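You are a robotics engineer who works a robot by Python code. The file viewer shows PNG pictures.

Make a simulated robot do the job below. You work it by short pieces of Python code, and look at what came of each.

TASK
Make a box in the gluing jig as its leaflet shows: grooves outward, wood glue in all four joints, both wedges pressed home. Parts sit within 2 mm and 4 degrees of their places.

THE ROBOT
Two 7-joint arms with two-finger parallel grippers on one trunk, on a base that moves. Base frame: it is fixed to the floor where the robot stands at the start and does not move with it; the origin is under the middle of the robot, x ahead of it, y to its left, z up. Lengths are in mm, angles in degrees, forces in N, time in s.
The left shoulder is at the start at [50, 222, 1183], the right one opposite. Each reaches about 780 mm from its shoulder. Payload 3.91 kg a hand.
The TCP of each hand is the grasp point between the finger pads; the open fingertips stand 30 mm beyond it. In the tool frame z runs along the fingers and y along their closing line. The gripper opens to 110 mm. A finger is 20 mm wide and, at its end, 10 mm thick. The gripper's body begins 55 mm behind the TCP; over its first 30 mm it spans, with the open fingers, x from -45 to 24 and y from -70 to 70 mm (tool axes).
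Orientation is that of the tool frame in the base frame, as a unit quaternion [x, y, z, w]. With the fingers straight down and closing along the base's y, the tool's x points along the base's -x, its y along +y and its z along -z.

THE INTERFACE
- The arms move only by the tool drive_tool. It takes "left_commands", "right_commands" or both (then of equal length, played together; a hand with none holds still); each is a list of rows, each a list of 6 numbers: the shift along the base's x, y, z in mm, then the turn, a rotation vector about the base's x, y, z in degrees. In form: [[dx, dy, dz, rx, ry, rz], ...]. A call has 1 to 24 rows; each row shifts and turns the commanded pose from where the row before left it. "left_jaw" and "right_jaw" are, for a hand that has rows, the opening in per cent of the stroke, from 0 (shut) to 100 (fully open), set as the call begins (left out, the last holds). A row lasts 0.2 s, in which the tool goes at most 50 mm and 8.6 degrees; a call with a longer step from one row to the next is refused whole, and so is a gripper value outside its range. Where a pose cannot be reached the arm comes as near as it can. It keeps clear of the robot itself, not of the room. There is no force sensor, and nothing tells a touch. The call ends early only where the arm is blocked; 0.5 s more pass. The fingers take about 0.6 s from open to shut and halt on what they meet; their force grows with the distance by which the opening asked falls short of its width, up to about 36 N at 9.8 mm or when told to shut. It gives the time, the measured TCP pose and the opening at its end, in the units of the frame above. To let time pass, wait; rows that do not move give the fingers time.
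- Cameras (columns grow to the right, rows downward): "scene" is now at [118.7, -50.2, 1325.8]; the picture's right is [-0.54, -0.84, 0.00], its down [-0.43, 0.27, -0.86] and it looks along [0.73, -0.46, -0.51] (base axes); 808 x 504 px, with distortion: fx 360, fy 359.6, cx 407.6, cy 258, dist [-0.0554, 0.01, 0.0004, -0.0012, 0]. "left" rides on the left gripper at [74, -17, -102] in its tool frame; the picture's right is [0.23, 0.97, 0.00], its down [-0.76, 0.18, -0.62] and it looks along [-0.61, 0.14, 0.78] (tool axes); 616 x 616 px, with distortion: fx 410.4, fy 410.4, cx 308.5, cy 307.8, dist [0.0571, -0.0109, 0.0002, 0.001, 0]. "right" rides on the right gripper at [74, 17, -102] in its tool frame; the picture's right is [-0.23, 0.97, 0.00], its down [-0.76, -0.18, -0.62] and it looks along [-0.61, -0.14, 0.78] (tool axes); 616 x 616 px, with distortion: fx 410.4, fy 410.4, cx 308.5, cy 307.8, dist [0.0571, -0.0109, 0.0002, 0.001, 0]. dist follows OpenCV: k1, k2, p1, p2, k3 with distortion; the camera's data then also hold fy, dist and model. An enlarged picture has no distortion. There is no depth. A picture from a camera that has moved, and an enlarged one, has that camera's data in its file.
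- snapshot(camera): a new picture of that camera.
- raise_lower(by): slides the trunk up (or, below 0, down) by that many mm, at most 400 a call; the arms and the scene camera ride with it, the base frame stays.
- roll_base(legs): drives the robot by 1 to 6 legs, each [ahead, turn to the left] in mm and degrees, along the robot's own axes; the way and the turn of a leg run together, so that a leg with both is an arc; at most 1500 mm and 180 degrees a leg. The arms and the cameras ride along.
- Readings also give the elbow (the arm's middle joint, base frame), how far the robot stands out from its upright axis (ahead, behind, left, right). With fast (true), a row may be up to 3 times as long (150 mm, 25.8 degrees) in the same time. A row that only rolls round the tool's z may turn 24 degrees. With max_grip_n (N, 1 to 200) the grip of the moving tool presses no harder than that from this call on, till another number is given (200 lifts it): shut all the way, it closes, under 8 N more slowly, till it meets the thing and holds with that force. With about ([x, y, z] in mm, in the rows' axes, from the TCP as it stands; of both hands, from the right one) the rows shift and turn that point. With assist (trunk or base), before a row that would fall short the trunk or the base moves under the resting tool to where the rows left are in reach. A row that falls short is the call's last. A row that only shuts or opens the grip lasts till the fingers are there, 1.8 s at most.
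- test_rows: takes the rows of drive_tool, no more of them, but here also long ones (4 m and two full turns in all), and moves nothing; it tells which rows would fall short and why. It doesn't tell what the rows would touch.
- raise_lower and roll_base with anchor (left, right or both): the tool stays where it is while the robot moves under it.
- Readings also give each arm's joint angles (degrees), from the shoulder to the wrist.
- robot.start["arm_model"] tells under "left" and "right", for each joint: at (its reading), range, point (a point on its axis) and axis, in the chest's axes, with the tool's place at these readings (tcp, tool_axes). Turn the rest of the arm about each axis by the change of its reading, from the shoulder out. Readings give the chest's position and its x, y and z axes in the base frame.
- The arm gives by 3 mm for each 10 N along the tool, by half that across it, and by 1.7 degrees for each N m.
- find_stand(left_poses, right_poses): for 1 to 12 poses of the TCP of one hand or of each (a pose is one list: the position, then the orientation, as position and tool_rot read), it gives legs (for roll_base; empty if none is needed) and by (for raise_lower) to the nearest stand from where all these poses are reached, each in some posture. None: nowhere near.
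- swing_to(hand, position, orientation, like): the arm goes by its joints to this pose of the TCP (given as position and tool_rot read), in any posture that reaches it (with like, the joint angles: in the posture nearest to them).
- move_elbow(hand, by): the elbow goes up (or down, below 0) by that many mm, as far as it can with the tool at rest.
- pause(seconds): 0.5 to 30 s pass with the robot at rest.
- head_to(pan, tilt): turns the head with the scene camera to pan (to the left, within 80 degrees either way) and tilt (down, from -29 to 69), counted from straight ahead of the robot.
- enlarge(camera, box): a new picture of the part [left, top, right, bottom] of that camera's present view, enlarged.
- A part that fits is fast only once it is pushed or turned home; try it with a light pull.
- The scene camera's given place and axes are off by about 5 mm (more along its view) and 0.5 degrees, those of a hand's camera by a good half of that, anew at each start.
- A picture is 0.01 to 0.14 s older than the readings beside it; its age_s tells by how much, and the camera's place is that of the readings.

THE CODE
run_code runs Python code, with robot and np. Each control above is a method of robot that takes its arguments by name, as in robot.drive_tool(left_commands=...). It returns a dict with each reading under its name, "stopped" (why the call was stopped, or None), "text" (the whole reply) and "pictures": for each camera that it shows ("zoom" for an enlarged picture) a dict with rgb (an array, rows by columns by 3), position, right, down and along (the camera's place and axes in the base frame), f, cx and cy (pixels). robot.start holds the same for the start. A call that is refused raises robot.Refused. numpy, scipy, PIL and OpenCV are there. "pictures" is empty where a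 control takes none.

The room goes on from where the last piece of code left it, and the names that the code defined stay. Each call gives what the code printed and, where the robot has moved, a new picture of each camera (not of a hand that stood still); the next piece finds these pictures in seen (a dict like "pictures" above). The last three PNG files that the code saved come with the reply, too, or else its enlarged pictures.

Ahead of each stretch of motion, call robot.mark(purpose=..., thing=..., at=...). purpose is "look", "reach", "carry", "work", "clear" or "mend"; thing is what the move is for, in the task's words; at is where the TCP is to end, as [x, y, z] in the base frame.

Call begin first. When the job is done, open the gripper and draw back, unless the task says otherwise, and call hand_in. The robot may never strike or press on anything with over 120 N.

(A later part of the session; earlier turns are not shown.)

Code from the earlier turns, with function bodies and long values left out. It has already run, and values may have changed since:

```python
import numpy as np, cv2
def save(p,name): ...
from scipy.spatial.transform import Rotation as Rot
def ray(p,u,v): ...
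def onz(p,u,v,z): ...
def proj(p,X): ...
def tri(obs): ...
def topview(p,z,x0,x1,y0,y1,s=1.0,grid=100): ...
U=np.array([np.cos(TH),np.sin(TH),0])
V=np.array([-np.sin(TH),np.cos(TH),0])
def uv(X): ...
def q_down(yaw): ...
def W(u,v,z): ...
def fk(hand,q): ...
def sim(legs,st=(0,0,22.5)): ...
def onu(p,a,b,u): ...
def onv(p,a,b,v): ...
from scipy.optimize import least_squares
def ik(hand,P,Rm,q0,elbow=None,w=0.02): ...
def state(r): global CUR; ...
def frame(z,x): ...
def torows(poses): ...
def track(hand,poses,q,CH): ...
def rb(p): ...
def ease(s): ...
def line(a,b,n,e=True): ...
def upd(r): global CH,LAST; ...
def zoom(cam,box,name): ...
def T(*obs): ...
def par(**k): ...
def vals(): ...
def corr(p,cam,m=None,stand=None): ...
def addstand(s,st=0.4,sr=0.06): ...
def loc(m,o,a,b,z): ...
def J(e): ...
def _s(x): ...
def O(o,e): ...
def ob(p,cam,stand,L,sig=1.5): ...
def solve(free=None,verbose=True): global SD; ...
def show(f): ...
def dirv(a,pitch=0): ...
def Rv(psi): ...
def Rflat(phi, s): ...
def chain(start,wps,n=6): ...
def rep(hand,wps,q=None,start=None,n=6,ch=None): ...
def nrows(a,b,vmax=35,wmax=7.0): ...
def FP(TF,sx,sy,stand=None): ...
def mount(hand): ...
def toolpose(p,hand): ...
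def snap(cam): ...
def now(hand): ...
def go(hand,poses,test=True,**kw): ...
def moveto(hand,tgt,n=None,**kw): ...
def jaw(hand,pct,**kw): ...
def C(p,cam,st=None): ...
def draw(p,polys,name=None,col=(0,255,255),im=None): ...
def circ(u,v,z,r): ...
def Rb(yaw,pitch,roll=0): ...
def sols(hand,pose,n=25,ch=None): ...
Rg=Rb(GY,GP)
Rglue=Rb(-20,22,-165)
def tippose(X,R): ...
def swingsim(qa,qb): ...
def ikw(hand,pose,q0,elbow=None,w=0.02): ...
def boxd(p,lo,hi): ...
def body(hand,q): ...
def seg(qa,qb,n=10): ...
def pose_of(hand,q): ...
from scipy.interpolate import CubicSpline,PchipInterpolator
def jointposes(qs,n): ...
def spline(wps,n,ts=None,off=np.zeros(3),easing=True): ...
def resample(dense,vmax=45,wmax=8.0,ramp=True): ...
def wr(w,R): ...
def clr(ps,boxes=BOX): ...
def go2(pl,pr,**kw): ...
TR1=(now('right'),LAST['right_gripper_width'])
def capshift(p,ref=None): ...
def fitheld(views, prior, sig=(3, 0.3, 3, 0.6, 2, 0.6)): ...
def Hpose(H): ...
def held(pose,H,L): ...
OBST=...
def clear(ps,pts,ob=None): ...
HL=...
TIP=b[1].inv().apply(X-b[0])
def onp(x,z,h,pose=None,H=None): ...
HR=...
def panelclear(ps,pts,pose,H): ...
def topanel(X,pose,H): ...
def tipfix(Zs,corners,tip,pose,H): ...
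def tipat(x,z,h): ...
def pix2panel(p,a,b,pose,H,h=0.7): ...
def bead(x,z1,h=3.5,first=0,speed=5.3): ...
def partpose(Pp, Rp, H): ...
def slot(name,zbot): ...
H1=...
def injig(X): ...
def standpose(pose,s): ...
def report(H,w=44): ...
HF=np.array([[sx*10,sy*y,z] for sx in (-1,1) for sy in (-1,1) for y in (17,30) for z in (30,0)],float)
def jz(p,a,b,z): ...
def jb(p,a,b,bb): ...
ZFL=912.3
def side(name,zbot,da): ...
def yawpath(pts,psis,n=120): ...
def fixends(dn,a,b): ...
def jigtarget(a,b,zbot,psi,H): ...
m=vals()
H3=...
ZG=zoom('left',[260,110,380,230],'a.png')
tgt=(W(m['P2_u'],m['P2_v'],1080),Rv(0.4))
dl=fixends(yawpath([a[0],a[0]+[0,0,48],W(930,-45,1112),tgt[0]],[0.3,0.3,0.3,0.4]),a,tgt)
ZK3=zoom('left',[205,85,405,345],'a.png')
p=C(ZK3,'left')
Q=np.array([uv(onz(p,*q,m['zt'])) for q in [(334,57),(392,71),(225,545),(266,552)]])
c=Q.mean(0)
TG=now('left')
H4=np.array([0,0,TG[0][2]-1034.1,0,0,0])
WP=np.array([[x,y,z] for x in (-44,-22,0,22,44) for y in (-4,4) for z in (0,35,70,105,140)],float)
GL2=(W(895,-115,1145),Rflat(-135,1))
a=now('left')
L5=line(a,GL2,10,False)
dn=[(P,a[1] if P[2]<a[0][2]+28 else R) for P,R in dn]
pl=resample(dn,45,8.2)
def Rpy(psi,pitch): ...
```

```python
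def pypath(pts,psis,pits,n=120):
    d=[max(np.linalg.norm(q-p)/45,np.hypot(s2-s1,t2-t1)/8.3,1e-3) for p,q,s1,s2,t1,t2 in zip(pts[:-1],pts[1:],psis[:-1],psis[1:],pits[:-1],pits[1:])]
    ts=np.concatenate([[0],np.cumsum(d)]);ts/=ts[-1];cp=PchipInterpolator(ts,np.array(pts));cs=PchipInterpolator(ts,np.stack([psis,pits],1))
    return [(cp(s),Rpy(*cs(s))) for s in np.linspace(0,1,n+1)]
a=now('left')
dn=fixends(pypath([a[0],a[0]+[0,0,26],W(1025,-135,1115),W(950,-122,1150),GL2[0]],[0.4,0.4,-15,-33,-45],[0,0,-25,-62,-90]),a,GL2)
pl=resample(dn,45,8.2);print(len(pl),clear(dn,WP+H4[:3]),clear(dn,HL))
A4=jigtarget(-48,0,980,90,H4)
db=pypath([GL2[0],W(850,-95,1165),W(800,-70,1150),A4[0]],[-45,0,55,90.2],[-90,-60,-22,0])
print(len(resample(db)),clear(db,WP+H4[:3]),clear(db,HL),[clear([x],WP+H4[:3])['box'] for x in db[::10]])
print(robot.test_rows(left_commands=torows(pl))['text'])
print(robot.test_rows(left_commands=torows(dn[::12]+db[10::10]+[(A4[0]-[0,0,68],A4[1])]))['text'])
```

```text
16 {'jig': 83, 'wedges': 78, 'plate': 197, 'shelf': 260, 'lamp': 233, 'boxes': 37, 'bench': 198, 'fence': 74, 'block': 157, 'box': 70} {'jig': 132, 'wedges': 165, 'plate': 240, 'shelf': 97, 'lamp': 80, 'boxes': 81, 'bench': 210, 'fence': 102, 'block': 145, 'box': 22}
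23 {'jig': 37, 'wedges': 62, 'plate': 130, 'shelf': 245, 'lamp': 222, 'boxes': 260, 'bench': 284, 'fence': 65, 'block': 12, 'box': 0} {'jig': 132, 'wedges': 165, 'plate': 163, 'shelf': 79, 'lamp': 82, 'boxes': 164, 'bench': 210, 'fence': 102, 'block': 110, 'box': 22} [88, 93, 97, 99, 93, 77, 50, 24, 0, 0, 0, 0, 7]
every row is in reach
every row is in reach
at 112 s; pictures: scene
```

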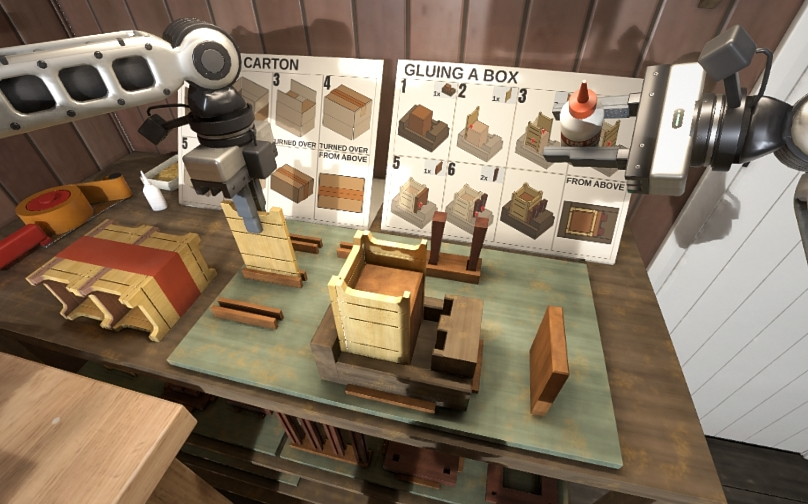

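```python
robot.mark(purpose='carry',thing='wide panel for the front',at=list(GL2[0].round()))
go('left',pl)
Za=zoom('scene',[340,85,500,185],'a.png');Zb=zoom('left',[270,50,390,260],'b.png')
```

```text
left at [ 895.26 -115.63 1145.46] err [ 0.26 -0.63  0.46] roterr [0.04 0.17 0.06] w 7.3 q [ 60.  75. -66. 133.  -2. -12.  -6.] t 115.7
at 116 s; pictures: scene, left, a.png, b.png
```

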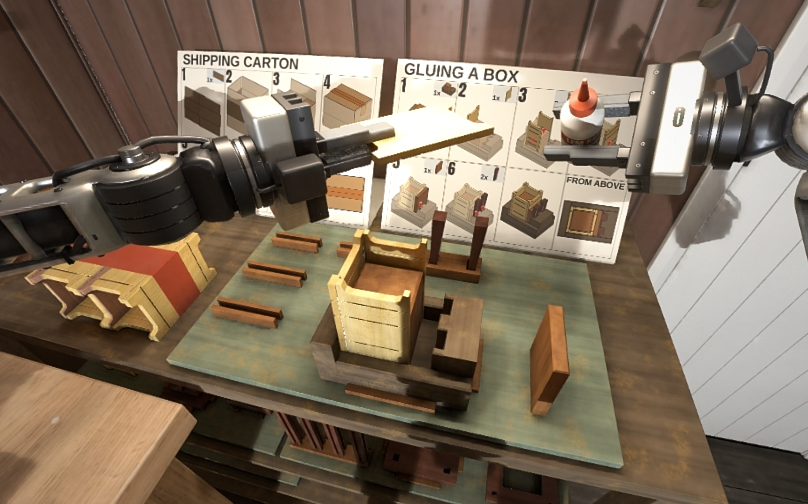

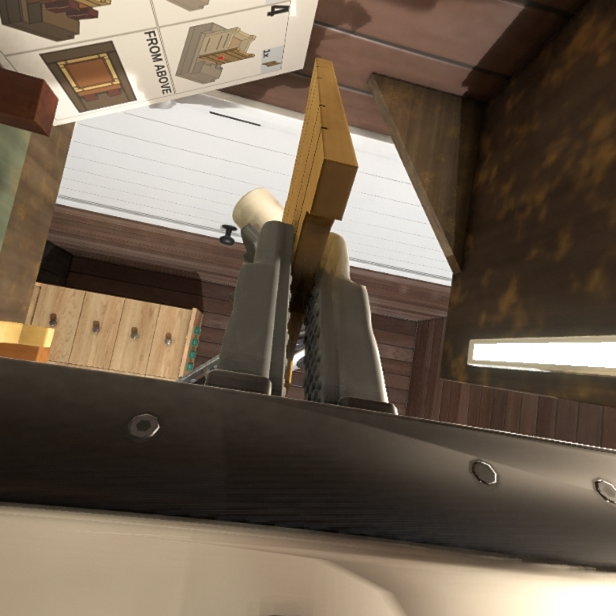

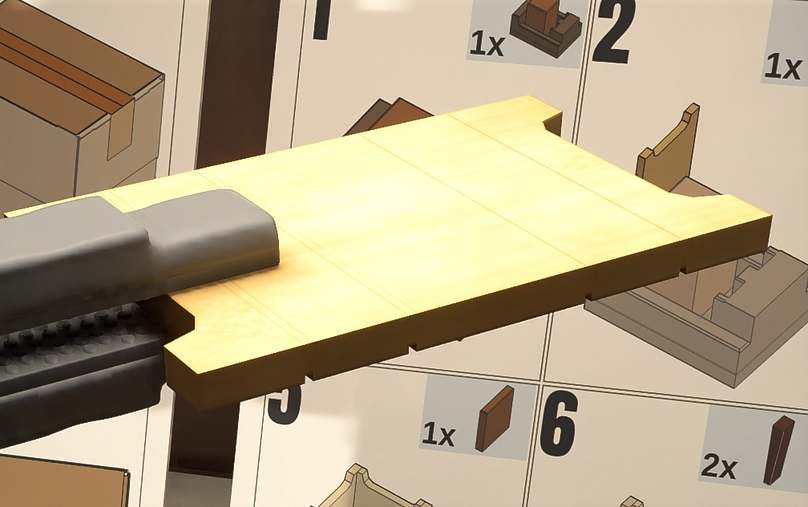

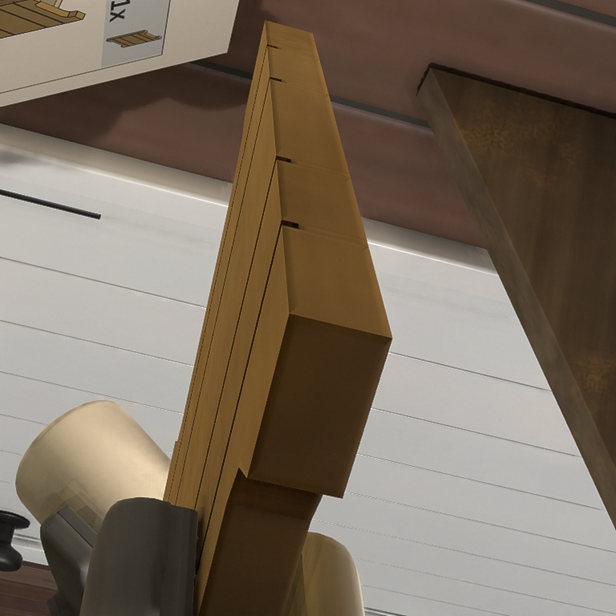

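```python
TL=toolpose(Zb,'left')
H4=fitheld([(C(Zb,'left'),TL,[((44,-4,0),290,314),((44,4,0),392,338),((44,-4,140),265,21),((44,4,140),314,34)],1.5),
  (C(Za,'scene'),TL,[((-44,4,0),197,374),((-44,-4,0),200,411),((-44,4,140),773,216),((-44,-4,140),768,249),((44,4,140),529,95),((44,4,0),3,214)],5)],H4,sig=(3,0.3,1.5,0.6,2,0.6))
H1old=H1.copy()
def virt():
    TL=now('left');t,R=Hpose(H4);return TL[0]+TL[1].apply(t),TL[1]*R*Rot.from_euler('z',180,degrees=True)
H1=np.zeros(6);TLg=virt()
b=now('right');S_far=tippose(onp(-40,19,6),Rglue)
dn=spline([b,(W(750,-210,1205),Rb(-22,17,-65)),tippose(onp(-32,95,62),Rb(-20,21,-122)),S_far],120)
ps=resample(dn,42,8.2);print(len(ps),panelclear(dn,HR,TLg,H1),clear(dn,HR))
print(robot.test_rows(right_commands=torows(dn[::8]+[tipat(-40,122,3),tipat(40,122,3),tipat(40,18,3)]))['text'])
cam=held(now('left'),np.zeros(6),[[74,-17,-102]])[0];print(min(np.linalg.norm(P+R.apply(HR)-cam,axis=1).min() for P,R in dn))
```

```text
held [ 1.63 -0.2  -6.15 -0.12 -0.02  0.05] sd [0.14 0.18 0.4  0.08 0.07 0.24] res [-0.3 -0.2  0.5  0.3  0.2  0.  -0.9  0.  -0.  -0.2 -0.2  0.3 -0.1 -1.1 -0.3 -0.4  0.  -1.2 -0.1 -0.7]
17 (array([ 46.,  99.,  46., 159.,  87.,  37.,  25.,  33.,  19., 174., 191., 117.,   6.,  79.]), 42) {'jig': 198, 'wedges': 145, 'plate': 120, 'shelf': 69, 'lamp': 43, 'boxes': 283, 'bench': 378, 'fence': 187, 'block': 182, 'box': 119}
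every row is in reach
122.31017168801311
at 116 s; pictures: scene
```

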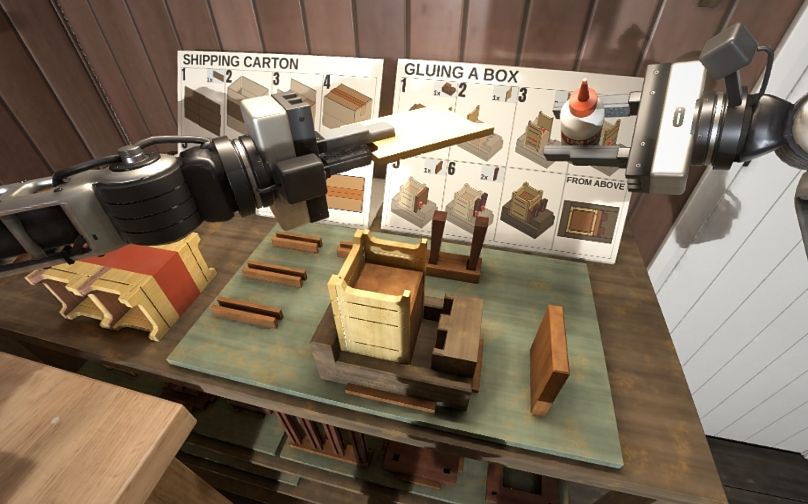

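```python
robot.mark(purpose='carry',thing='wood glue',at=list(S_far[0].round()))
go('right',ps)
TLg=virt();b=now('right');print('pred',topanel(b[0]+b[1].apply(TIP),TLg,H1))
Za=zoom('scene',[325,85,435,160],'a.png')
p=C(Za,'scene');print(proj(p,b[0]+b[1].apply(TIP)),proj(p,held(TLg,H1,[[-44,-4,0],[44,-4,0]])))
```

```text
right at [ 955.21 -193.9  1230.52] err [ 0.06 -0.51  1.52] roterr [0.03 0.08 0.3 ] w 39.1 q [ 80.  -7. -48.  70.  68. -57.   9.] t 119.3
pred [-40.23 -12.01  19.41]
[[253.82 228.89]] [[140.29 295.29]
 [398.71 513.71]]
at 119 s; pictures: scene, right, a.png
```

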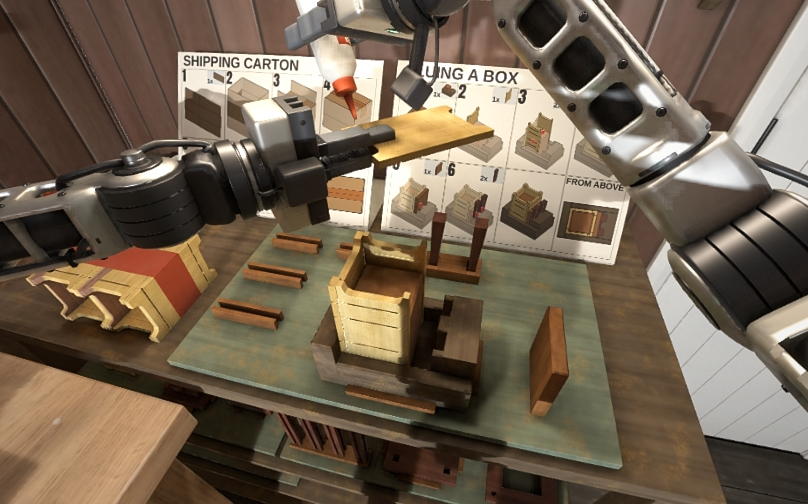

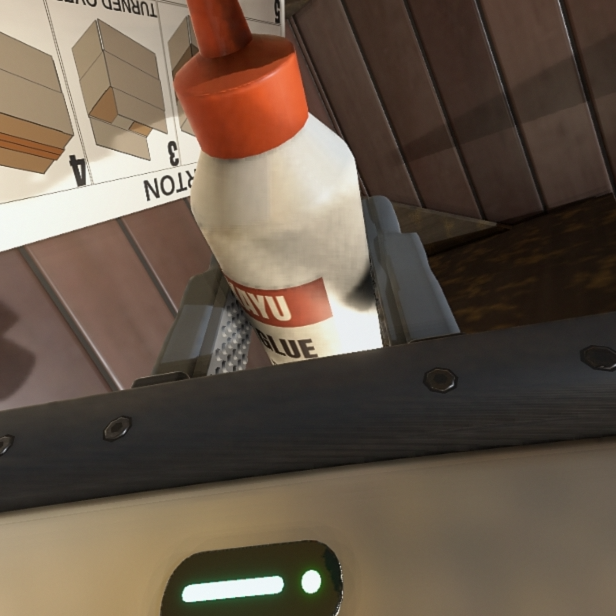

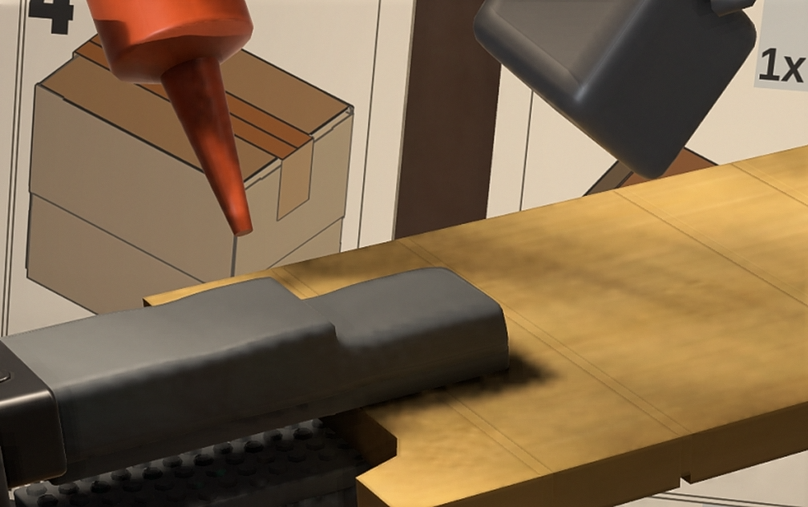

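```python
Zb=zoom('left',[300,60,440,200],'b.png')
p=C(Zb,'left');print(proj(p,b[0]+b[1].apply(TIP)),proj(p,held(TLg,H1,[[-44,-4,0],[-44,4,0]])))
```

```text
[[335.22 439.96]] [[258.06 463.47]
 [105.29 426.88]]
at 119 s; pictures: b.png
```

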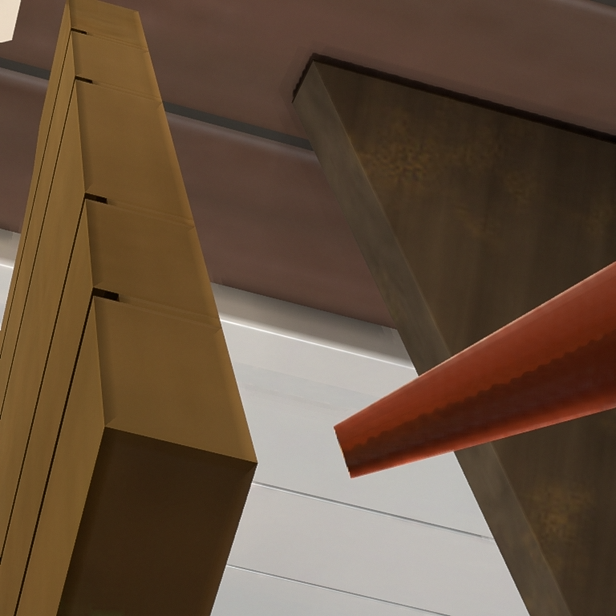

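```python
X,e=tri([(C(Za,'scene'),243-1.7,234-2.7),(C(Zb,'left'),343,452)]);seen_t=topanel(X,TLg,H1);pred_t=topanel(b[0]+b[1].apply(TIP),TLg,H1)
print(seen_t,e,pred_t)
nz=TLg[1].inv().apply(b[1].apply(TIP/np.linalg.norm(TIP)));print('nozzle dir',nz,'lands at h=3.5:',nz*3.5/nz[1])
```

```text
[-40.29 -12.12  17.19] [0.06 0.06] [-40.23 -12.01  19.41]
nozzle dir [0.6 0.8 0. ] lands at h=3.5: [2.65 3.5  0.01]
at 119 s; pictures: none, as the robot has not moved
```

```python
def bead(x,z1,h=3.5,first=0,speed=5.3):
    b=now('right');t0=b[0]+b[1].apply(TIP);c=topanel(t0,TLg,H1);s=np.sign(z1-c[2])
    z0=c[2]+s*(first+speed);n=int(round(abs(z1-z0)/speed))
    pts=[t0]+[onp(x,z,h) for z in np.linspace(z0,z1,n+1)]
    rows=[list(map(float,q-p))+[0,0,0] for p,q in zip(pts[:-1],pts[1:])]
    t=robot.test_rows(right_commands=rows)['text'];assert 'every row' in t,t
    try:
        r=upd(robot.drive_tool(right_commands=rows,right_jaw=0,max_grip_n=14));print(len(rows),r['t'],r['right_gripper_width'],r['stopped'])
    finally:
        r=upd(robot.drive_tool(right_commands=[[0]*6],right_jaw=0,max_grip_n=6));print(r['t'],r['right_gripper_width'])
    b=now('right');print('tip',topanel(b[0]+b[1].apply(TIP),virt(),H1))
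robot.mark(purpose='work',thing='wood glue on the front panel',at=list(tipat(-41.2,123,3.3)[0].round()))
b=now('right');go('right',line(b,tipat(-41.2,18.5,3.3),1))
b=now('right');pt=topanel(b[0]+b[1].apply(TIP),virt(),H1);print(pt)
assert abs(pt[0]+41.2)<2.6 and -10<pt[1]<-5.5
bead(-41.2,124,3.3)
b=now('right')
robot.mark(purpose='work',thing='wood glue on the front panel',at=list(tipat(38.5,18,3.5)[0].round()))
go('right',resample(spline([b,tipat(-20,116,9),tipat(20,116,9),tipat(38.5,124,4)],40),25))
Za=zoom('scene',[340,85,500,185],'a.png')
TLg=virt();b=now('right');print('pred',topanel(b[0]+b[1].apply(TIP),TLg,H1),proj(C(Za,'scene'),b[0]+b[1].apply(TIP)))
```

```text
right at [ 956.41 -193.45 1226.49] err [0.18 0.67 0.61] roterr [ 0.02  0.16 -0.27] w 39.1 q [ 79.  -7. -48.  70.  67. -57.  10.] t 119.8
[-40.8   -7.94  17.81]
20 124.3 38.9 None
124.8 39.0
tip [-40.57  -6.43 124.25]
right at [ 825.54 -211.95 1228.19] err [0.23 0.61 1.17] roterr [-0.04  0.02  0.14] w 39.0 q [ 74.  10. -41.  83.  78. -65.   2.] t 126.4
pred [ 38.85  -9.07 123.66] [[700.72 203.04]]
at 126 s; pictures: scene, right, a.png
```

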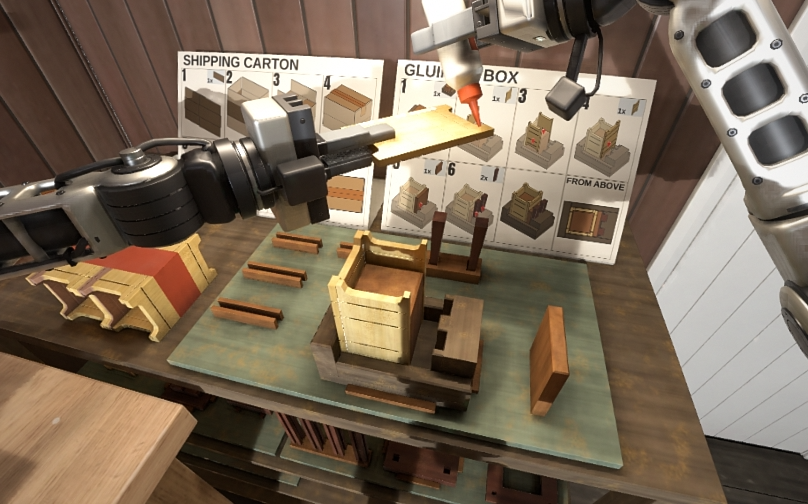

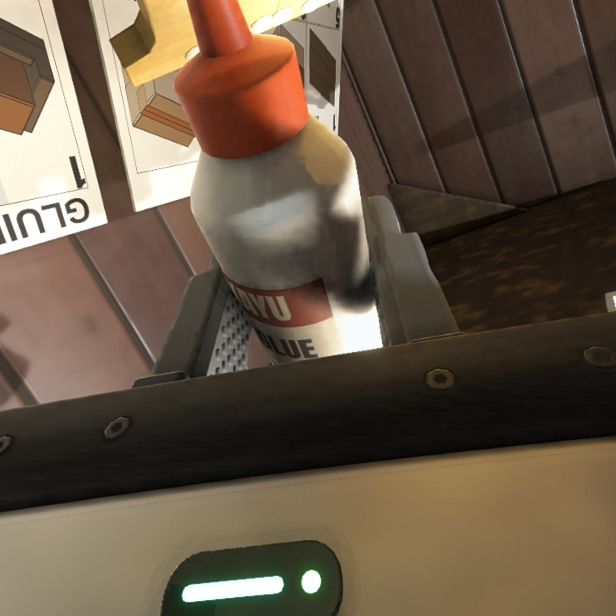

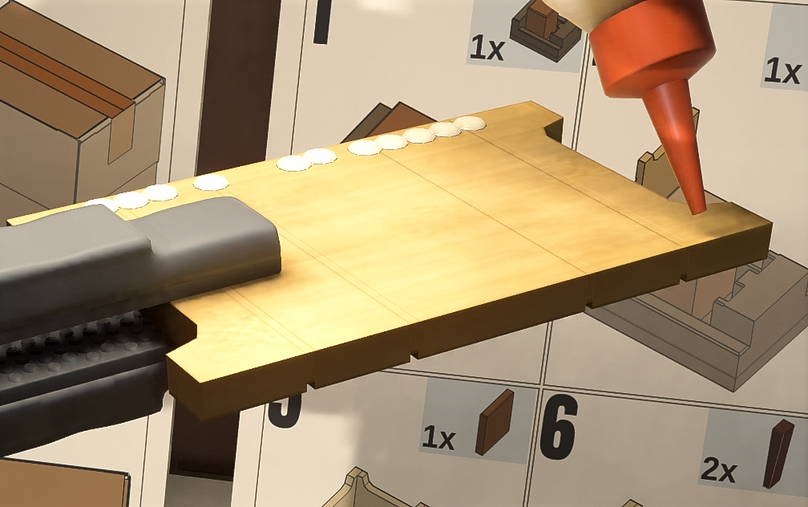

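```python
p=C(Za,'scene')
for q in [(102,205),(131,199),(160,192),(211,182),(294,163),(320,156),(365,147),(391,141),(419,135),(445,129),(469,123)]: print(pix2panel(p,*q,TLg,H1).round(1),end=' ')
for q in [(7,221),(275,161),(529,100)]: print('edge',pix2panel(p,*q,TLg,H1,0))
print(uv(onp(-44,45,0)),uv(onp(-44,85,0)),proj(C(snap('scene'),'scene'),[W(890,-170,894),W(860,-200,894)]))
Zc=zoom('scene',[325,215,460,300],'a.png');Zd=zoom('left',[280,40,420,200],'b.png');Ze=zoom('left',[0,0,160,380],'c.png')
```

```text
[-37.6  -4.7  20.3] [-37.1  -4.7  27.1] [-37.2  -4.7  34.3] [-36.2  -4.7  46.6] [-35.9  -4.7  67.9] [-36.4  -4.7  75.1] [-35.5  -4.7  86.8] [-35.5  -4.7  93.9] [-35.1  -4.7 101.5] [-35.1  -4.7 108.9] [-35.2  -4.7 115.9] edge [-42.24  -4.    -0.12]
edge [-40.87  -4.    65.78]
edge [-41.7   -4.   138.33]
[ 900.12 -175.6  1149.01] [ 871.89 -203.93 1149.16] [[390.94 281.9 ]
 [413.73 271.97]]
at 126 s; pictures: a.png, b.png, c.png
```

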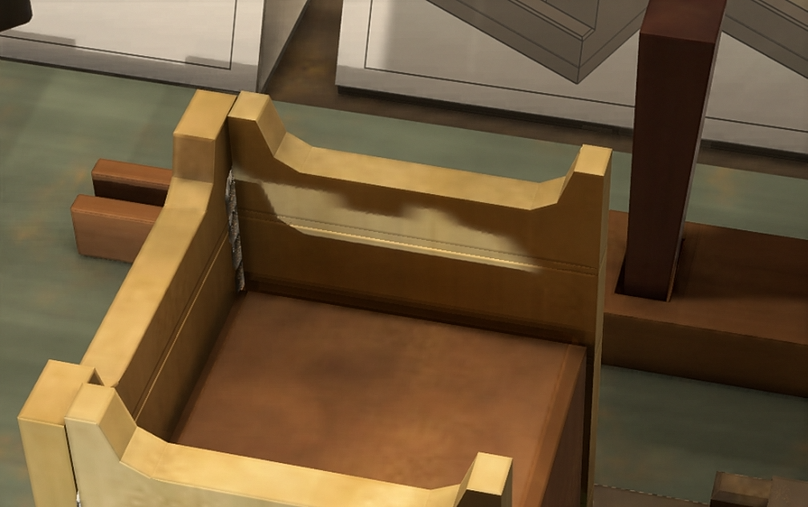

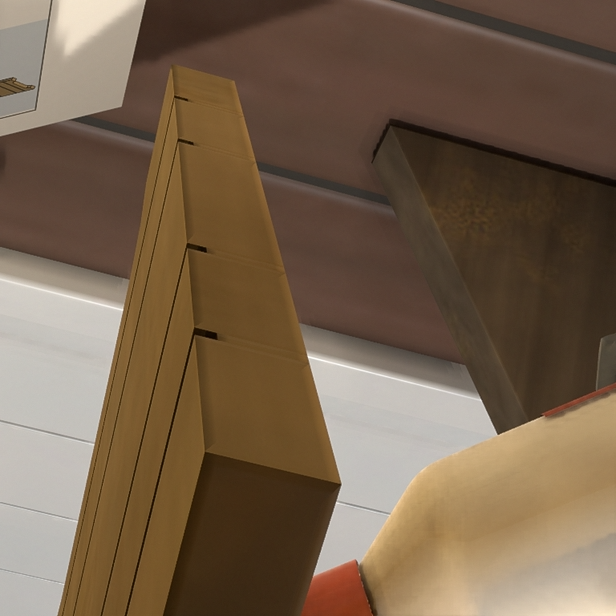

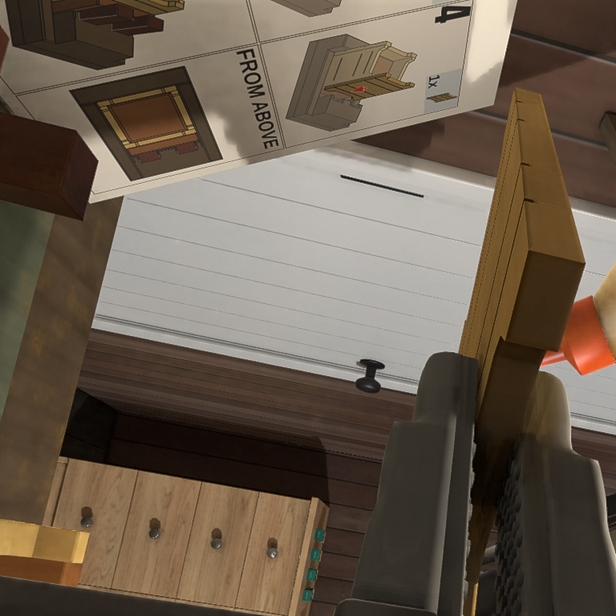

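```python
p,tp=tipfix(Za,[((44,-4,0),199,382),((44,-4,140),771,222),((-44,-4,140),529,100),((-44,-4,0),7,221)],(699,211),TLg,H1)
print(tp,proj(p,b[0]+b[1].apply(TIP)))
for h in (3,4,5,6): print(h,pix2panel(p,*tp,TLg,H1,h))
```

```text
corner res [[-0.3, -0.5], [0.8, -3.6], [-0.1, -4.1], [-2.8, -2.9]]
[698.38 208.23] [[700.72 203.04]]
3 [ 36.9   -7.   125.02]
4 [ 38.74  -8.   123.3 ]
5 [ 40.57  -9.   121.57]
6 [ 42.4  -10.   119.84]
at 126 s; pictures: none, as the robot has not moved
```

```python
def bead(x,z1,h=3.5,first=0,speed=5.3,F=16):
    b=now('right');t0=b[0]+b[1].apply(TIP);c=topanel(t0,TLg,H1);s=np.sign(z1-c[2])
    z0=c[2]+s*(first+speed);n=int(round(abs(z1-z0)/speed))
    pts=[t0]+[onp(x,z,h) for z in np.linspace(z0,z1,n+1)]
    rows=[list(map(float,q-p))+[0,0,0] for p,q in zip(pts[:-1],pts[1:])]
    t=robot.test_rows(right_commands=rows)['text'];assert 'every row' in t,t
    try:
        r=upd(robot.drive_tool(right_commands=rows,right_jaw=0,max_grip_n=F));print(len(rows),r['t'],r['right_gripper_width'],r['stopped'])
    finally:
        r=upd(robot.drive_tool(right_commands=[[0]*6],right_jaw=0,max_grip_n=6));print(r['t'],r['right_gripper_width'])
    b=now('right');print('tip',topanel(b[0]+b[1].apply(TIP),virt(),H1))
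bead(37.4,18,4.2)
Za=zoom('scene',[340,85,500,185],'a.png')
```

```text
20 130.8 38.9 None
131.3 39.1
tip [37.12 -6.99 17.72]
at 131 s; pictures: scene, right, a.png
```

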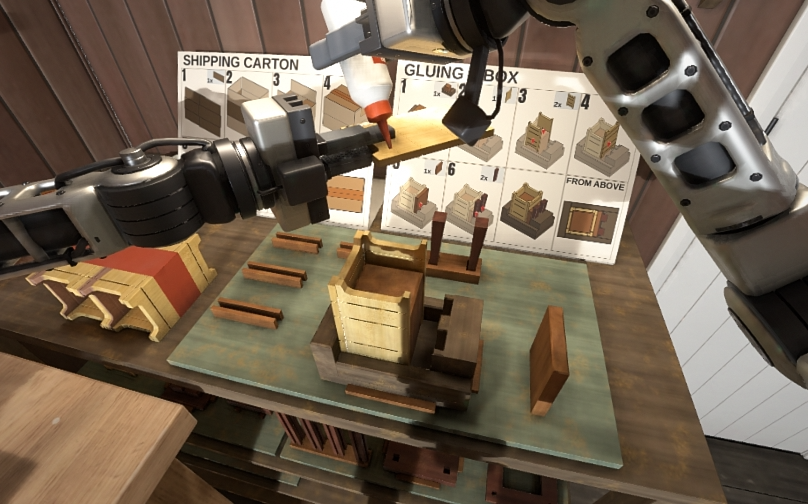

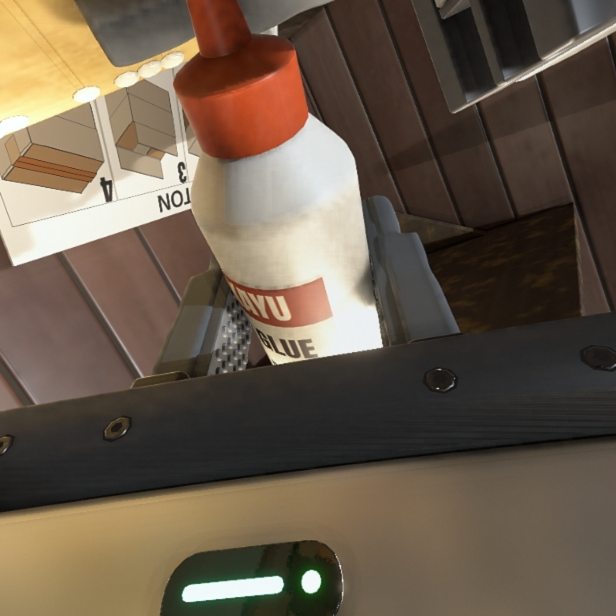

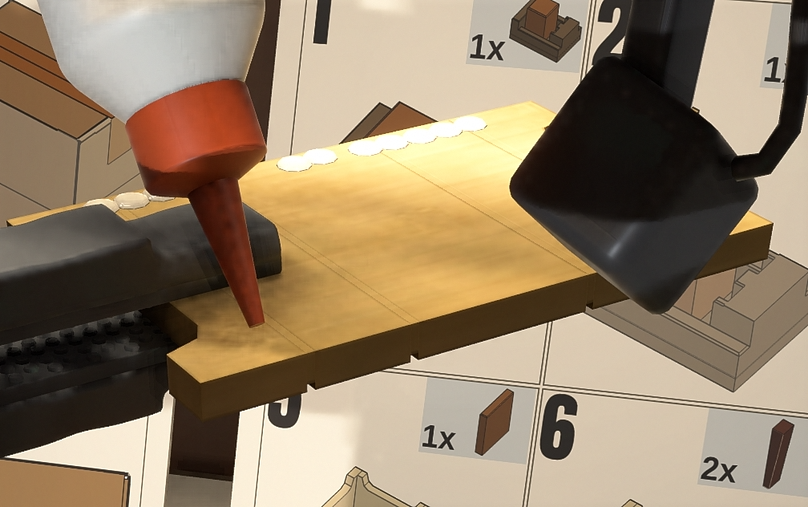

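```python
Zc=zoom('scene',[320,205,520,385],'a.png');Zd=zoom('right',[0,0,200,170],'b.png');Ze=zoom('scene',[355,125,435,175],'c.png')
```

```text
at 131 s; pictures: a.png, b.png, c.png
```

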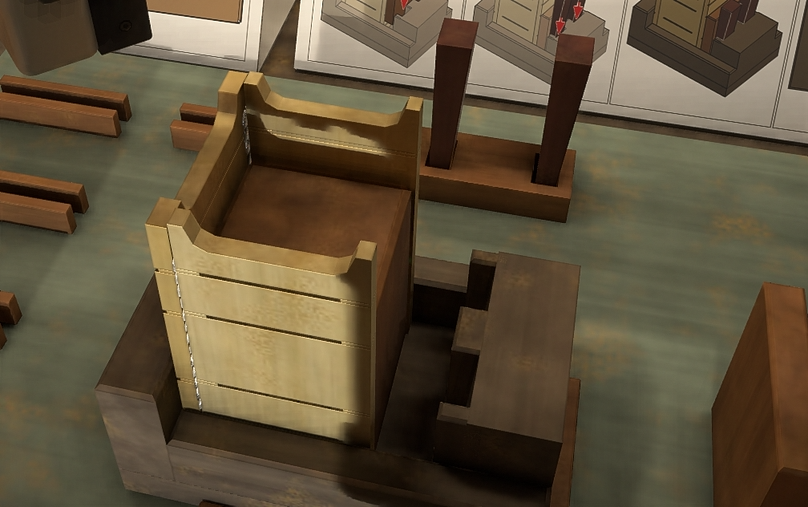

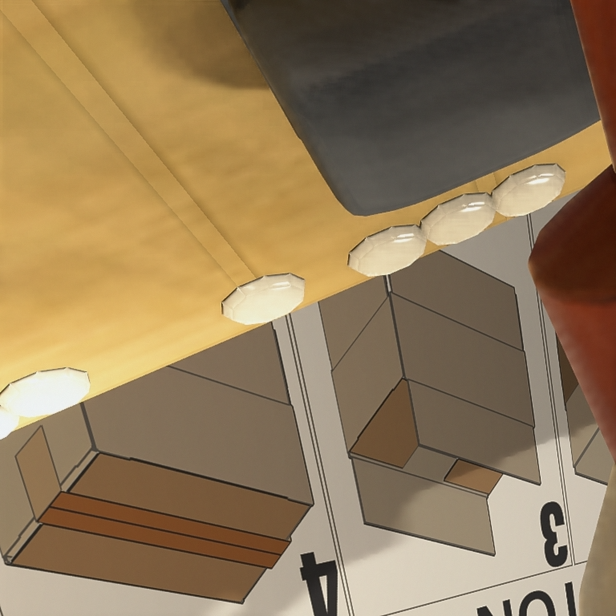

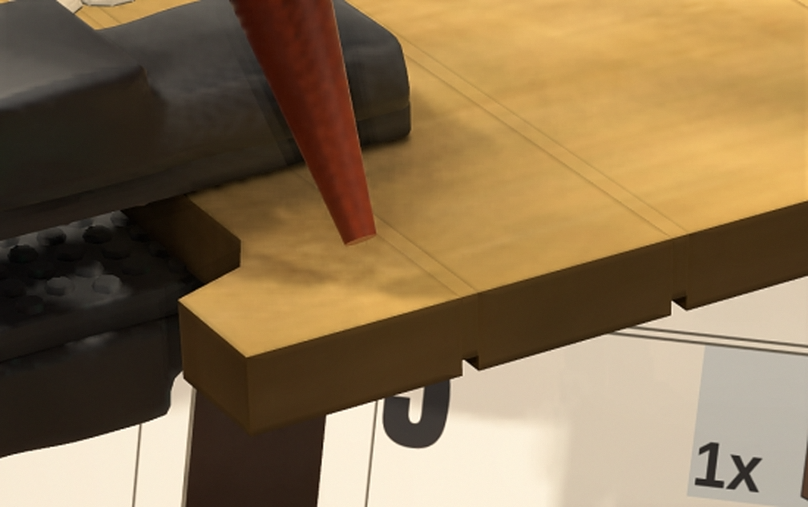

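```python
TLg=virt();b=now('right');Xt=b[0]+b[1].apply(TIP);pt=topanel(Xt,TLg,H1)
pS,tp=tipfix(Ze,[((44,-4,0),246,356),((44,4,0),250,433)],(360,239),TLg,H1)
pR=C(Zd,'right')
def resid(d):
    D=TLg[1].apply(d);q=dict(pR);q['position']=pR['position']+D
    r=[(proj(pS,Xt+D)[0]-tp)/2]
    E=proj(q,held(TLg,H1,[[-44,-4,10],[-44,-4,70]]));n=np.array([-(E[1]-E[0])[1],(E[1]-E[0])[0]]);n/=np.linalg.norm(n)
    r.append([(np.array(e)-E[0])@n/4 for e in [(170,366),(320,302),(570,191)]])
    r.append(d/2.0);return np.concatenate(r)
s=least_squares(resid,np.zeros(3));print('pred',pt,'fit',pt+s.x,s.fun.round(1))
# the same view at the end of the good bead on the back panel
print(pix2panel(pS,*tp,TLg,H1,4),pix2panel(pS,*tp,TLg,H1,6))
```

```text
corner res [[-2.4, -0.9], [-1.6, 1.6]]
pred [37.12 -6.99 17.72] fit [38.68 -9.45 15.25] [-0.2 -1.2  0.8  0.6  1.2  0.8 -1.2 -1.2]
[36.46 -8.   16.5 ] [ 40.16 -10.    14.47]
at 131 s; pictures: none, as the robot has not moved
```

```python
def relbead(d0,length,F=15,speed=5.3):
    R=TLg[1];rows=[]
    n=int(round(abs(length)/speed));rows=[list(map(float,R.apply([0,0,length/n])))+[0,0,0]]*n
    if d0 is not None: upd(robot.drive_tool(right_commands=[list(map(float,R.apply(d0)))+[0,0,0]]))
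    try:
        r=upd(robot.drive_tool(right_commands=rows,right_jaw=0,max_grip_n=F));print(len(rows),r['t'],r['right_gripper_width'],r['stopped'])
    finally:
        r=upd(robot.drive_tool(right_commands=[[0]*6],right_jaw=0,max_grip_n=6));print(r['t'],r['right_gripper_width'])
    b=now('right');print('tip',topanel(b[0]+b[1].apply(TIP),virt(),H1))
robot.mark(purpose='mend',thing='wood glue on the front panel',at=list(tipat(38,124,2.5)[0].round()))
relbead([-0.7,3.0,1.5],107)
Za=zoom('scene',[340,85,500,185],'a.png')
```

```text
20 136.4 38.9 None
137.1 39.0
tip [ 34.86  -4.22 126.96]
at 137 s; pictures: scene, right, a.png
```

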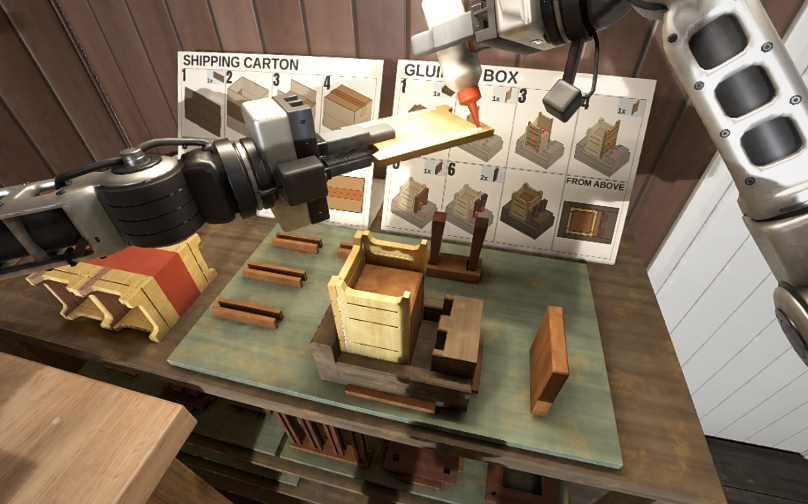

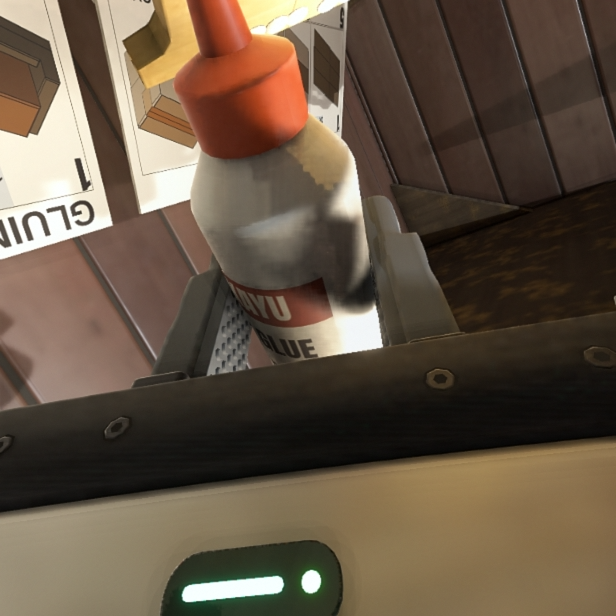

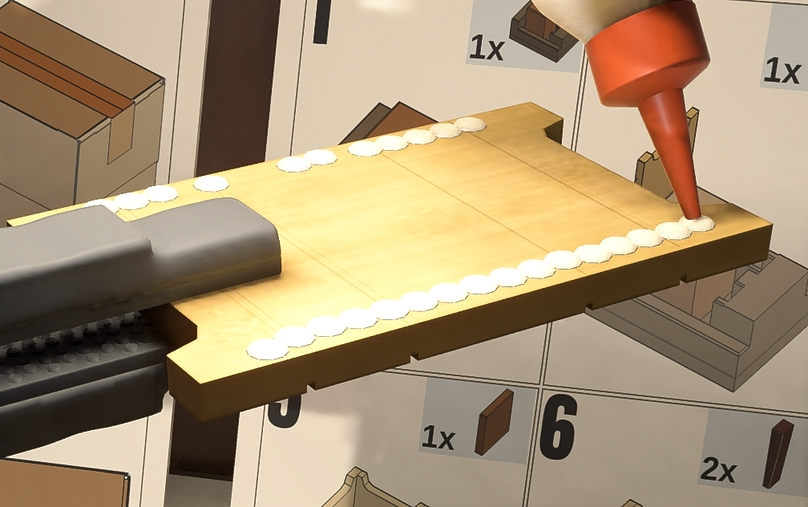

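```python
TLg=virt();b=now('right');Xt=b[0]+b[1].apply(TIP);pt=topanel(Xt,TLg,H1)
pS,tp=tipfix(Za,[((44,-4,0),199,383),((44,-4,140),772,224)],(693,217),TLg,H1);dpx=tp-[693,217]
for q in [(266,349),(389,309),(479,285),(593,253),(697,224)]: print(pix2panel(pS,*(np.array(q)+dpx),TLg,H1))
for h in (1.5,2,3): print(h,pix2panel(pS,*tp,TLg,H1,h))
pS,tp2=tipfix(Za,[((-44,-4,0),7,221),((-44,-4,140),529,102)],(0,0),TLg,H1)
for q in [(160,193),(211,183),(294,164),(365,148),(469,124)]: print(pix2panel(pS,*(np.array(q)+tp2),TLg,H1))
```

```text
corner res [[0.1, -0.9], [0.0, -4.9]]
[39.23 -4.7  17.05]
[37.17 -4.7  46.19]
[37.59 -4.7  67.52]
[37.51 -4.7  96.47]
[ 37.52  -4.7  124.46]
1.5 [ 35.65  -5.5  124.79]
2 [ 36.56  -6.   123.94]
3 [ 38.38  -7.   122.23]
corner res [[-2.3, -2.4], [0.2, -5.4]]
[-39.15  -4.7   34.96]
[-38.16  -4.7   47.27]
[-37.92  -4.7   68.72]
[-37.56  -4.7   87.69]
[-37.33  -4.7  116.94]
at 137 s; pictures: none, as the robot has not moved
```

```python
Hm=cv2.getPerspectiveTransform(np.float32([[199,383],[772,224],[529,102],[7,221]]),np.float32([[44,0],[44,140],[-44,140],[-44,0]]))
def hp(q,dy=3): return cv2.perspectiveTransform(np.float32([[[q[0],q[1]+dy]]]),Hm)[0,0].round(1)
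print([hp(q).tolist() for q in [(266,349),(389,309),(479,285),(593,253),(697,224)]])
print([hp(q).tolist() for q in [(131,200),(160,193),(211,183),(294,164),(365,148),(469,124)]])
```

```text
[[39.599998474121094, 16.899999618530273], [37.20000076293945, 46.29999923706055], [37.400001525878906, 67.9000015258789], [37.099998474121094, 97.0999984741211], [36.79999923706055, 125.30000305175781]]
[[-38.79999923706055, 27.5], [-38.900001525878906, 34.79999923706055], [-38.0, 47.29999923706055], [-37.900001525878906, 68.9000015258789], [-37.70000076293945, 88.0999984741211], [-37.70000076293945, 117.5999984741211]]
at 137 s; pictures: none, as the robot has not moved
```

```python
robot.mark(purpose='mend',thing='wood glue on the front panel',at=list(tipat(40,45,2.5)[0].round()))
relbead([3.6,0,-1.5],-80)
Za=zoom('scene',[340,85,500,185],'a.png')
```

```text
15 140.9 39.0 None
141.4 38.9
tip [38.26 -4.71 44.06]
at 141 s; pictures: scene, right, a.png
```

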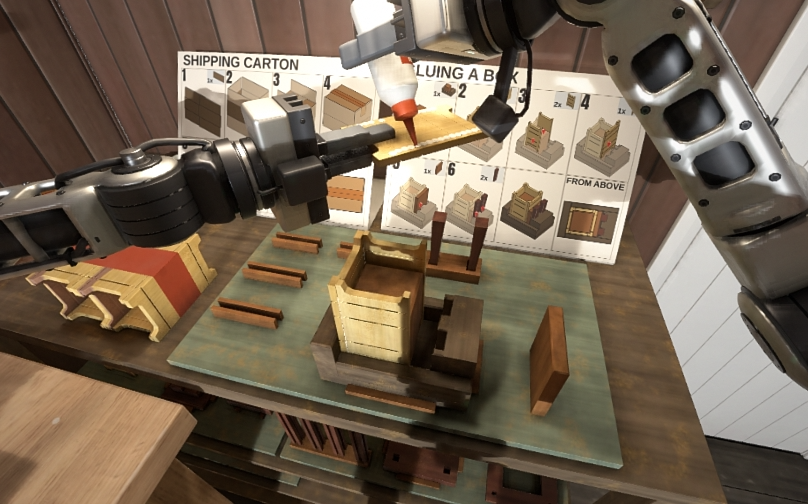

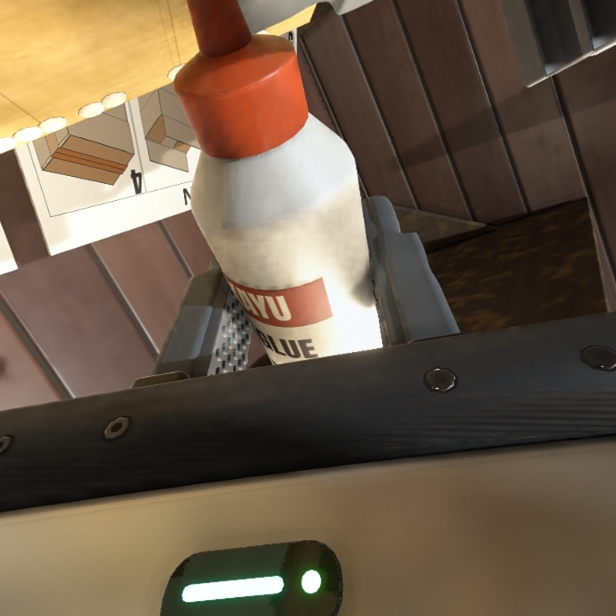

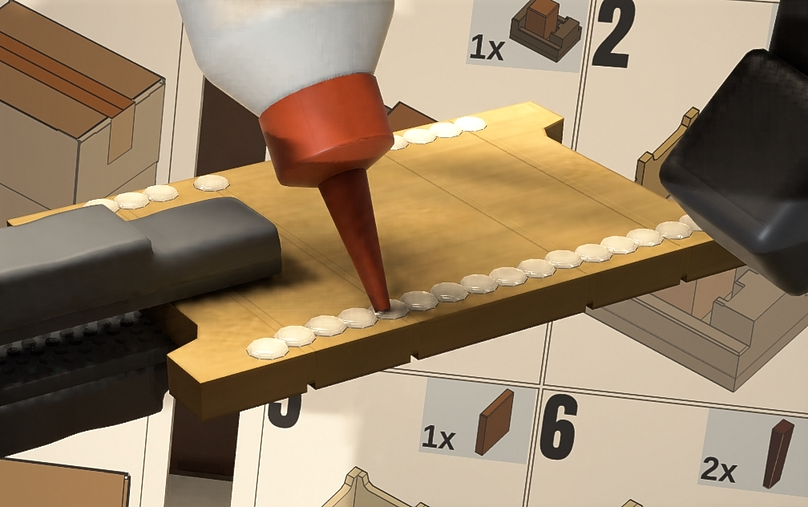

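```python
TLg=virt();b=now('right');R=TLg[1]
def rel(d): return (b[0]+R.apply(d),b[1])
robot.mark(purpose='mend',thing='wood glue on the front panel',at=list(rel([-80.5,0,88])[0].round()))
go('right',resample(spline([b,rel([-15,-7,6]),rel([-65,-7,8]),rel([-80.5,0,7])],40),25))
relbead(None,81)
Za=zoom('scene',[340,85,500,185],'a.png')
```

```text
right at [ 933.87 -218.61 1223.65] err [-0.2  -0.49  0.5 ] roterr [-0.05 -0.11  0.06] w 38.9 q [ 79.  -6. -46.  67.  71. -58.   3.] t 142.8
15 146.3 38.8 None
146.8 38.9
tip [-42.78  -3.07 131.99]
at 147 s; pictures: scene, right, a.png
```

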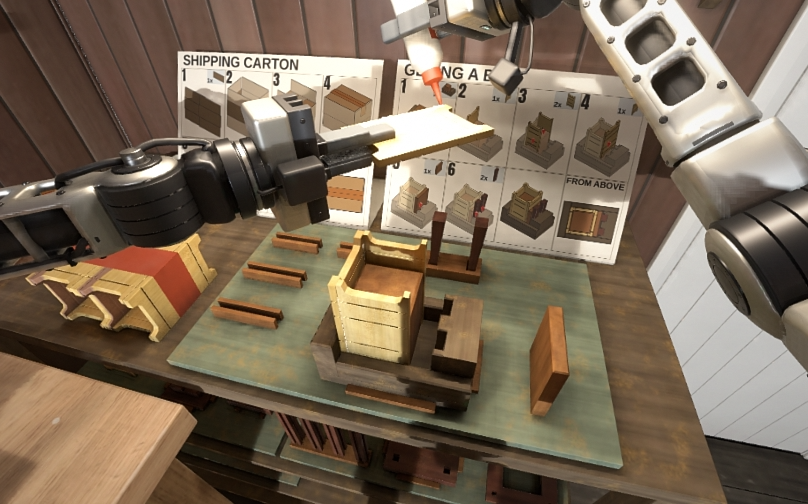

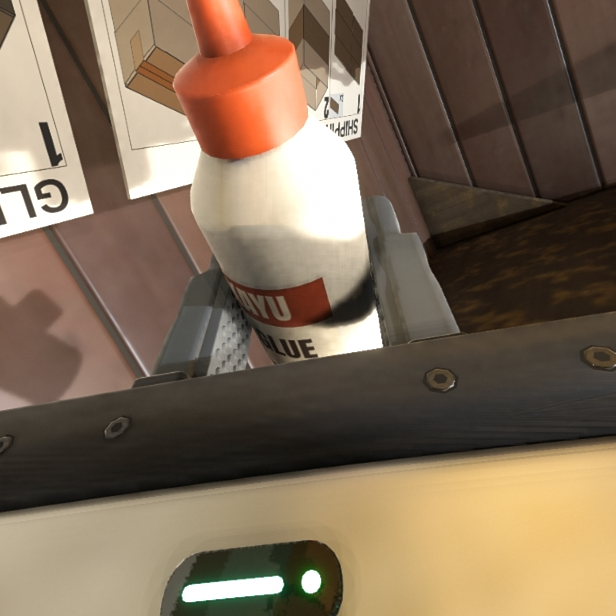

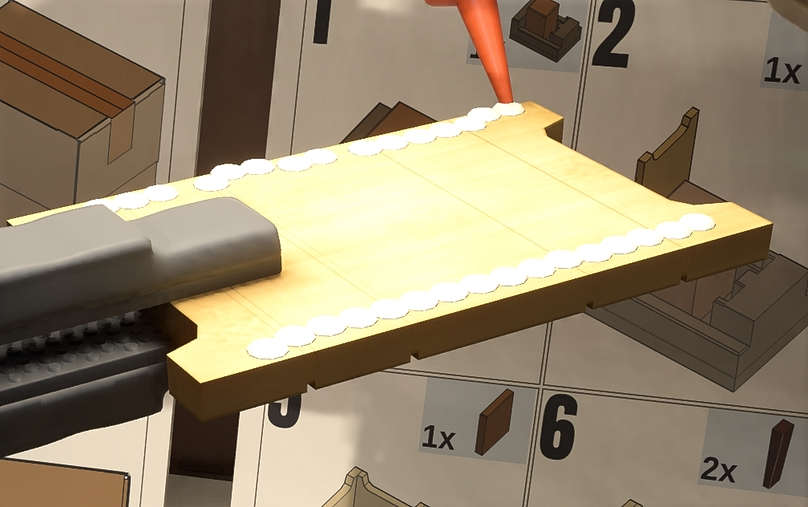

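```python
b=now('right');Pset=TR1[0][0].copy()
dn=spline([b,(b[0]+W(-12,-3,16),Rb(-20,21.5,-158)),(W(790,-235,1205),Rb(-22,18,-95)),(W(690,-212,1100),Rb(-24,14,-25)),(Pset+[0,0,45],Rg),(Pset+[0,0,12],Rg)],160)
dn=[(P,Rg if P[2]<Pset[2]+44 else R) for P,R in dn]
ps=resample(dn,42,8.3);print(len(ps),panelclear(dn[4:],HR,TLg,H1),clear(dn,HR))
print(robot.test_rows(right_commands=torows(dn[::10]))['text'])
c=clear(dn,HR)
if min(c.values())>25:
    robot.mark(purpose='carry',thing='wood glue',at=list(Pset.round()))
    go('right',ps)
    b=now('right');go('right',line(b,(Pset-[0,0,0.6],Rg),2))
```

```text
24 (array([ 39., 106.,  44., 151.,  97.,  47.,  41.,  43.,  41., 200., 203., 140.,  13.,  80.]), 146) {'jig': 113, 'wedges': 67, 'plate': 35, 'shelf': 71, 'lamp': 58, 'boxes': 337, 'bench': 460, 'fence': 224, 'block': 108, 'box': 149}
every row is in reach
right at [ 660.05 -206.7   952.76] err [-0.66  0.21  1.54] roterr [ 0.26  0.39 -0.13] w 38.9 q [ 24.  20. -16.  87.  90. -57. 118.] t 151.9
right at [ 660.17 -208.25  939.4 ] err [-0.53 -1.34  0.78] roterr [-0.25 -0.21 -0.08] w 38.9 q [ 24.  20. -16.  85.  91. -57. 114.] t 152.6
at 153 s; pictures: scene, right
```

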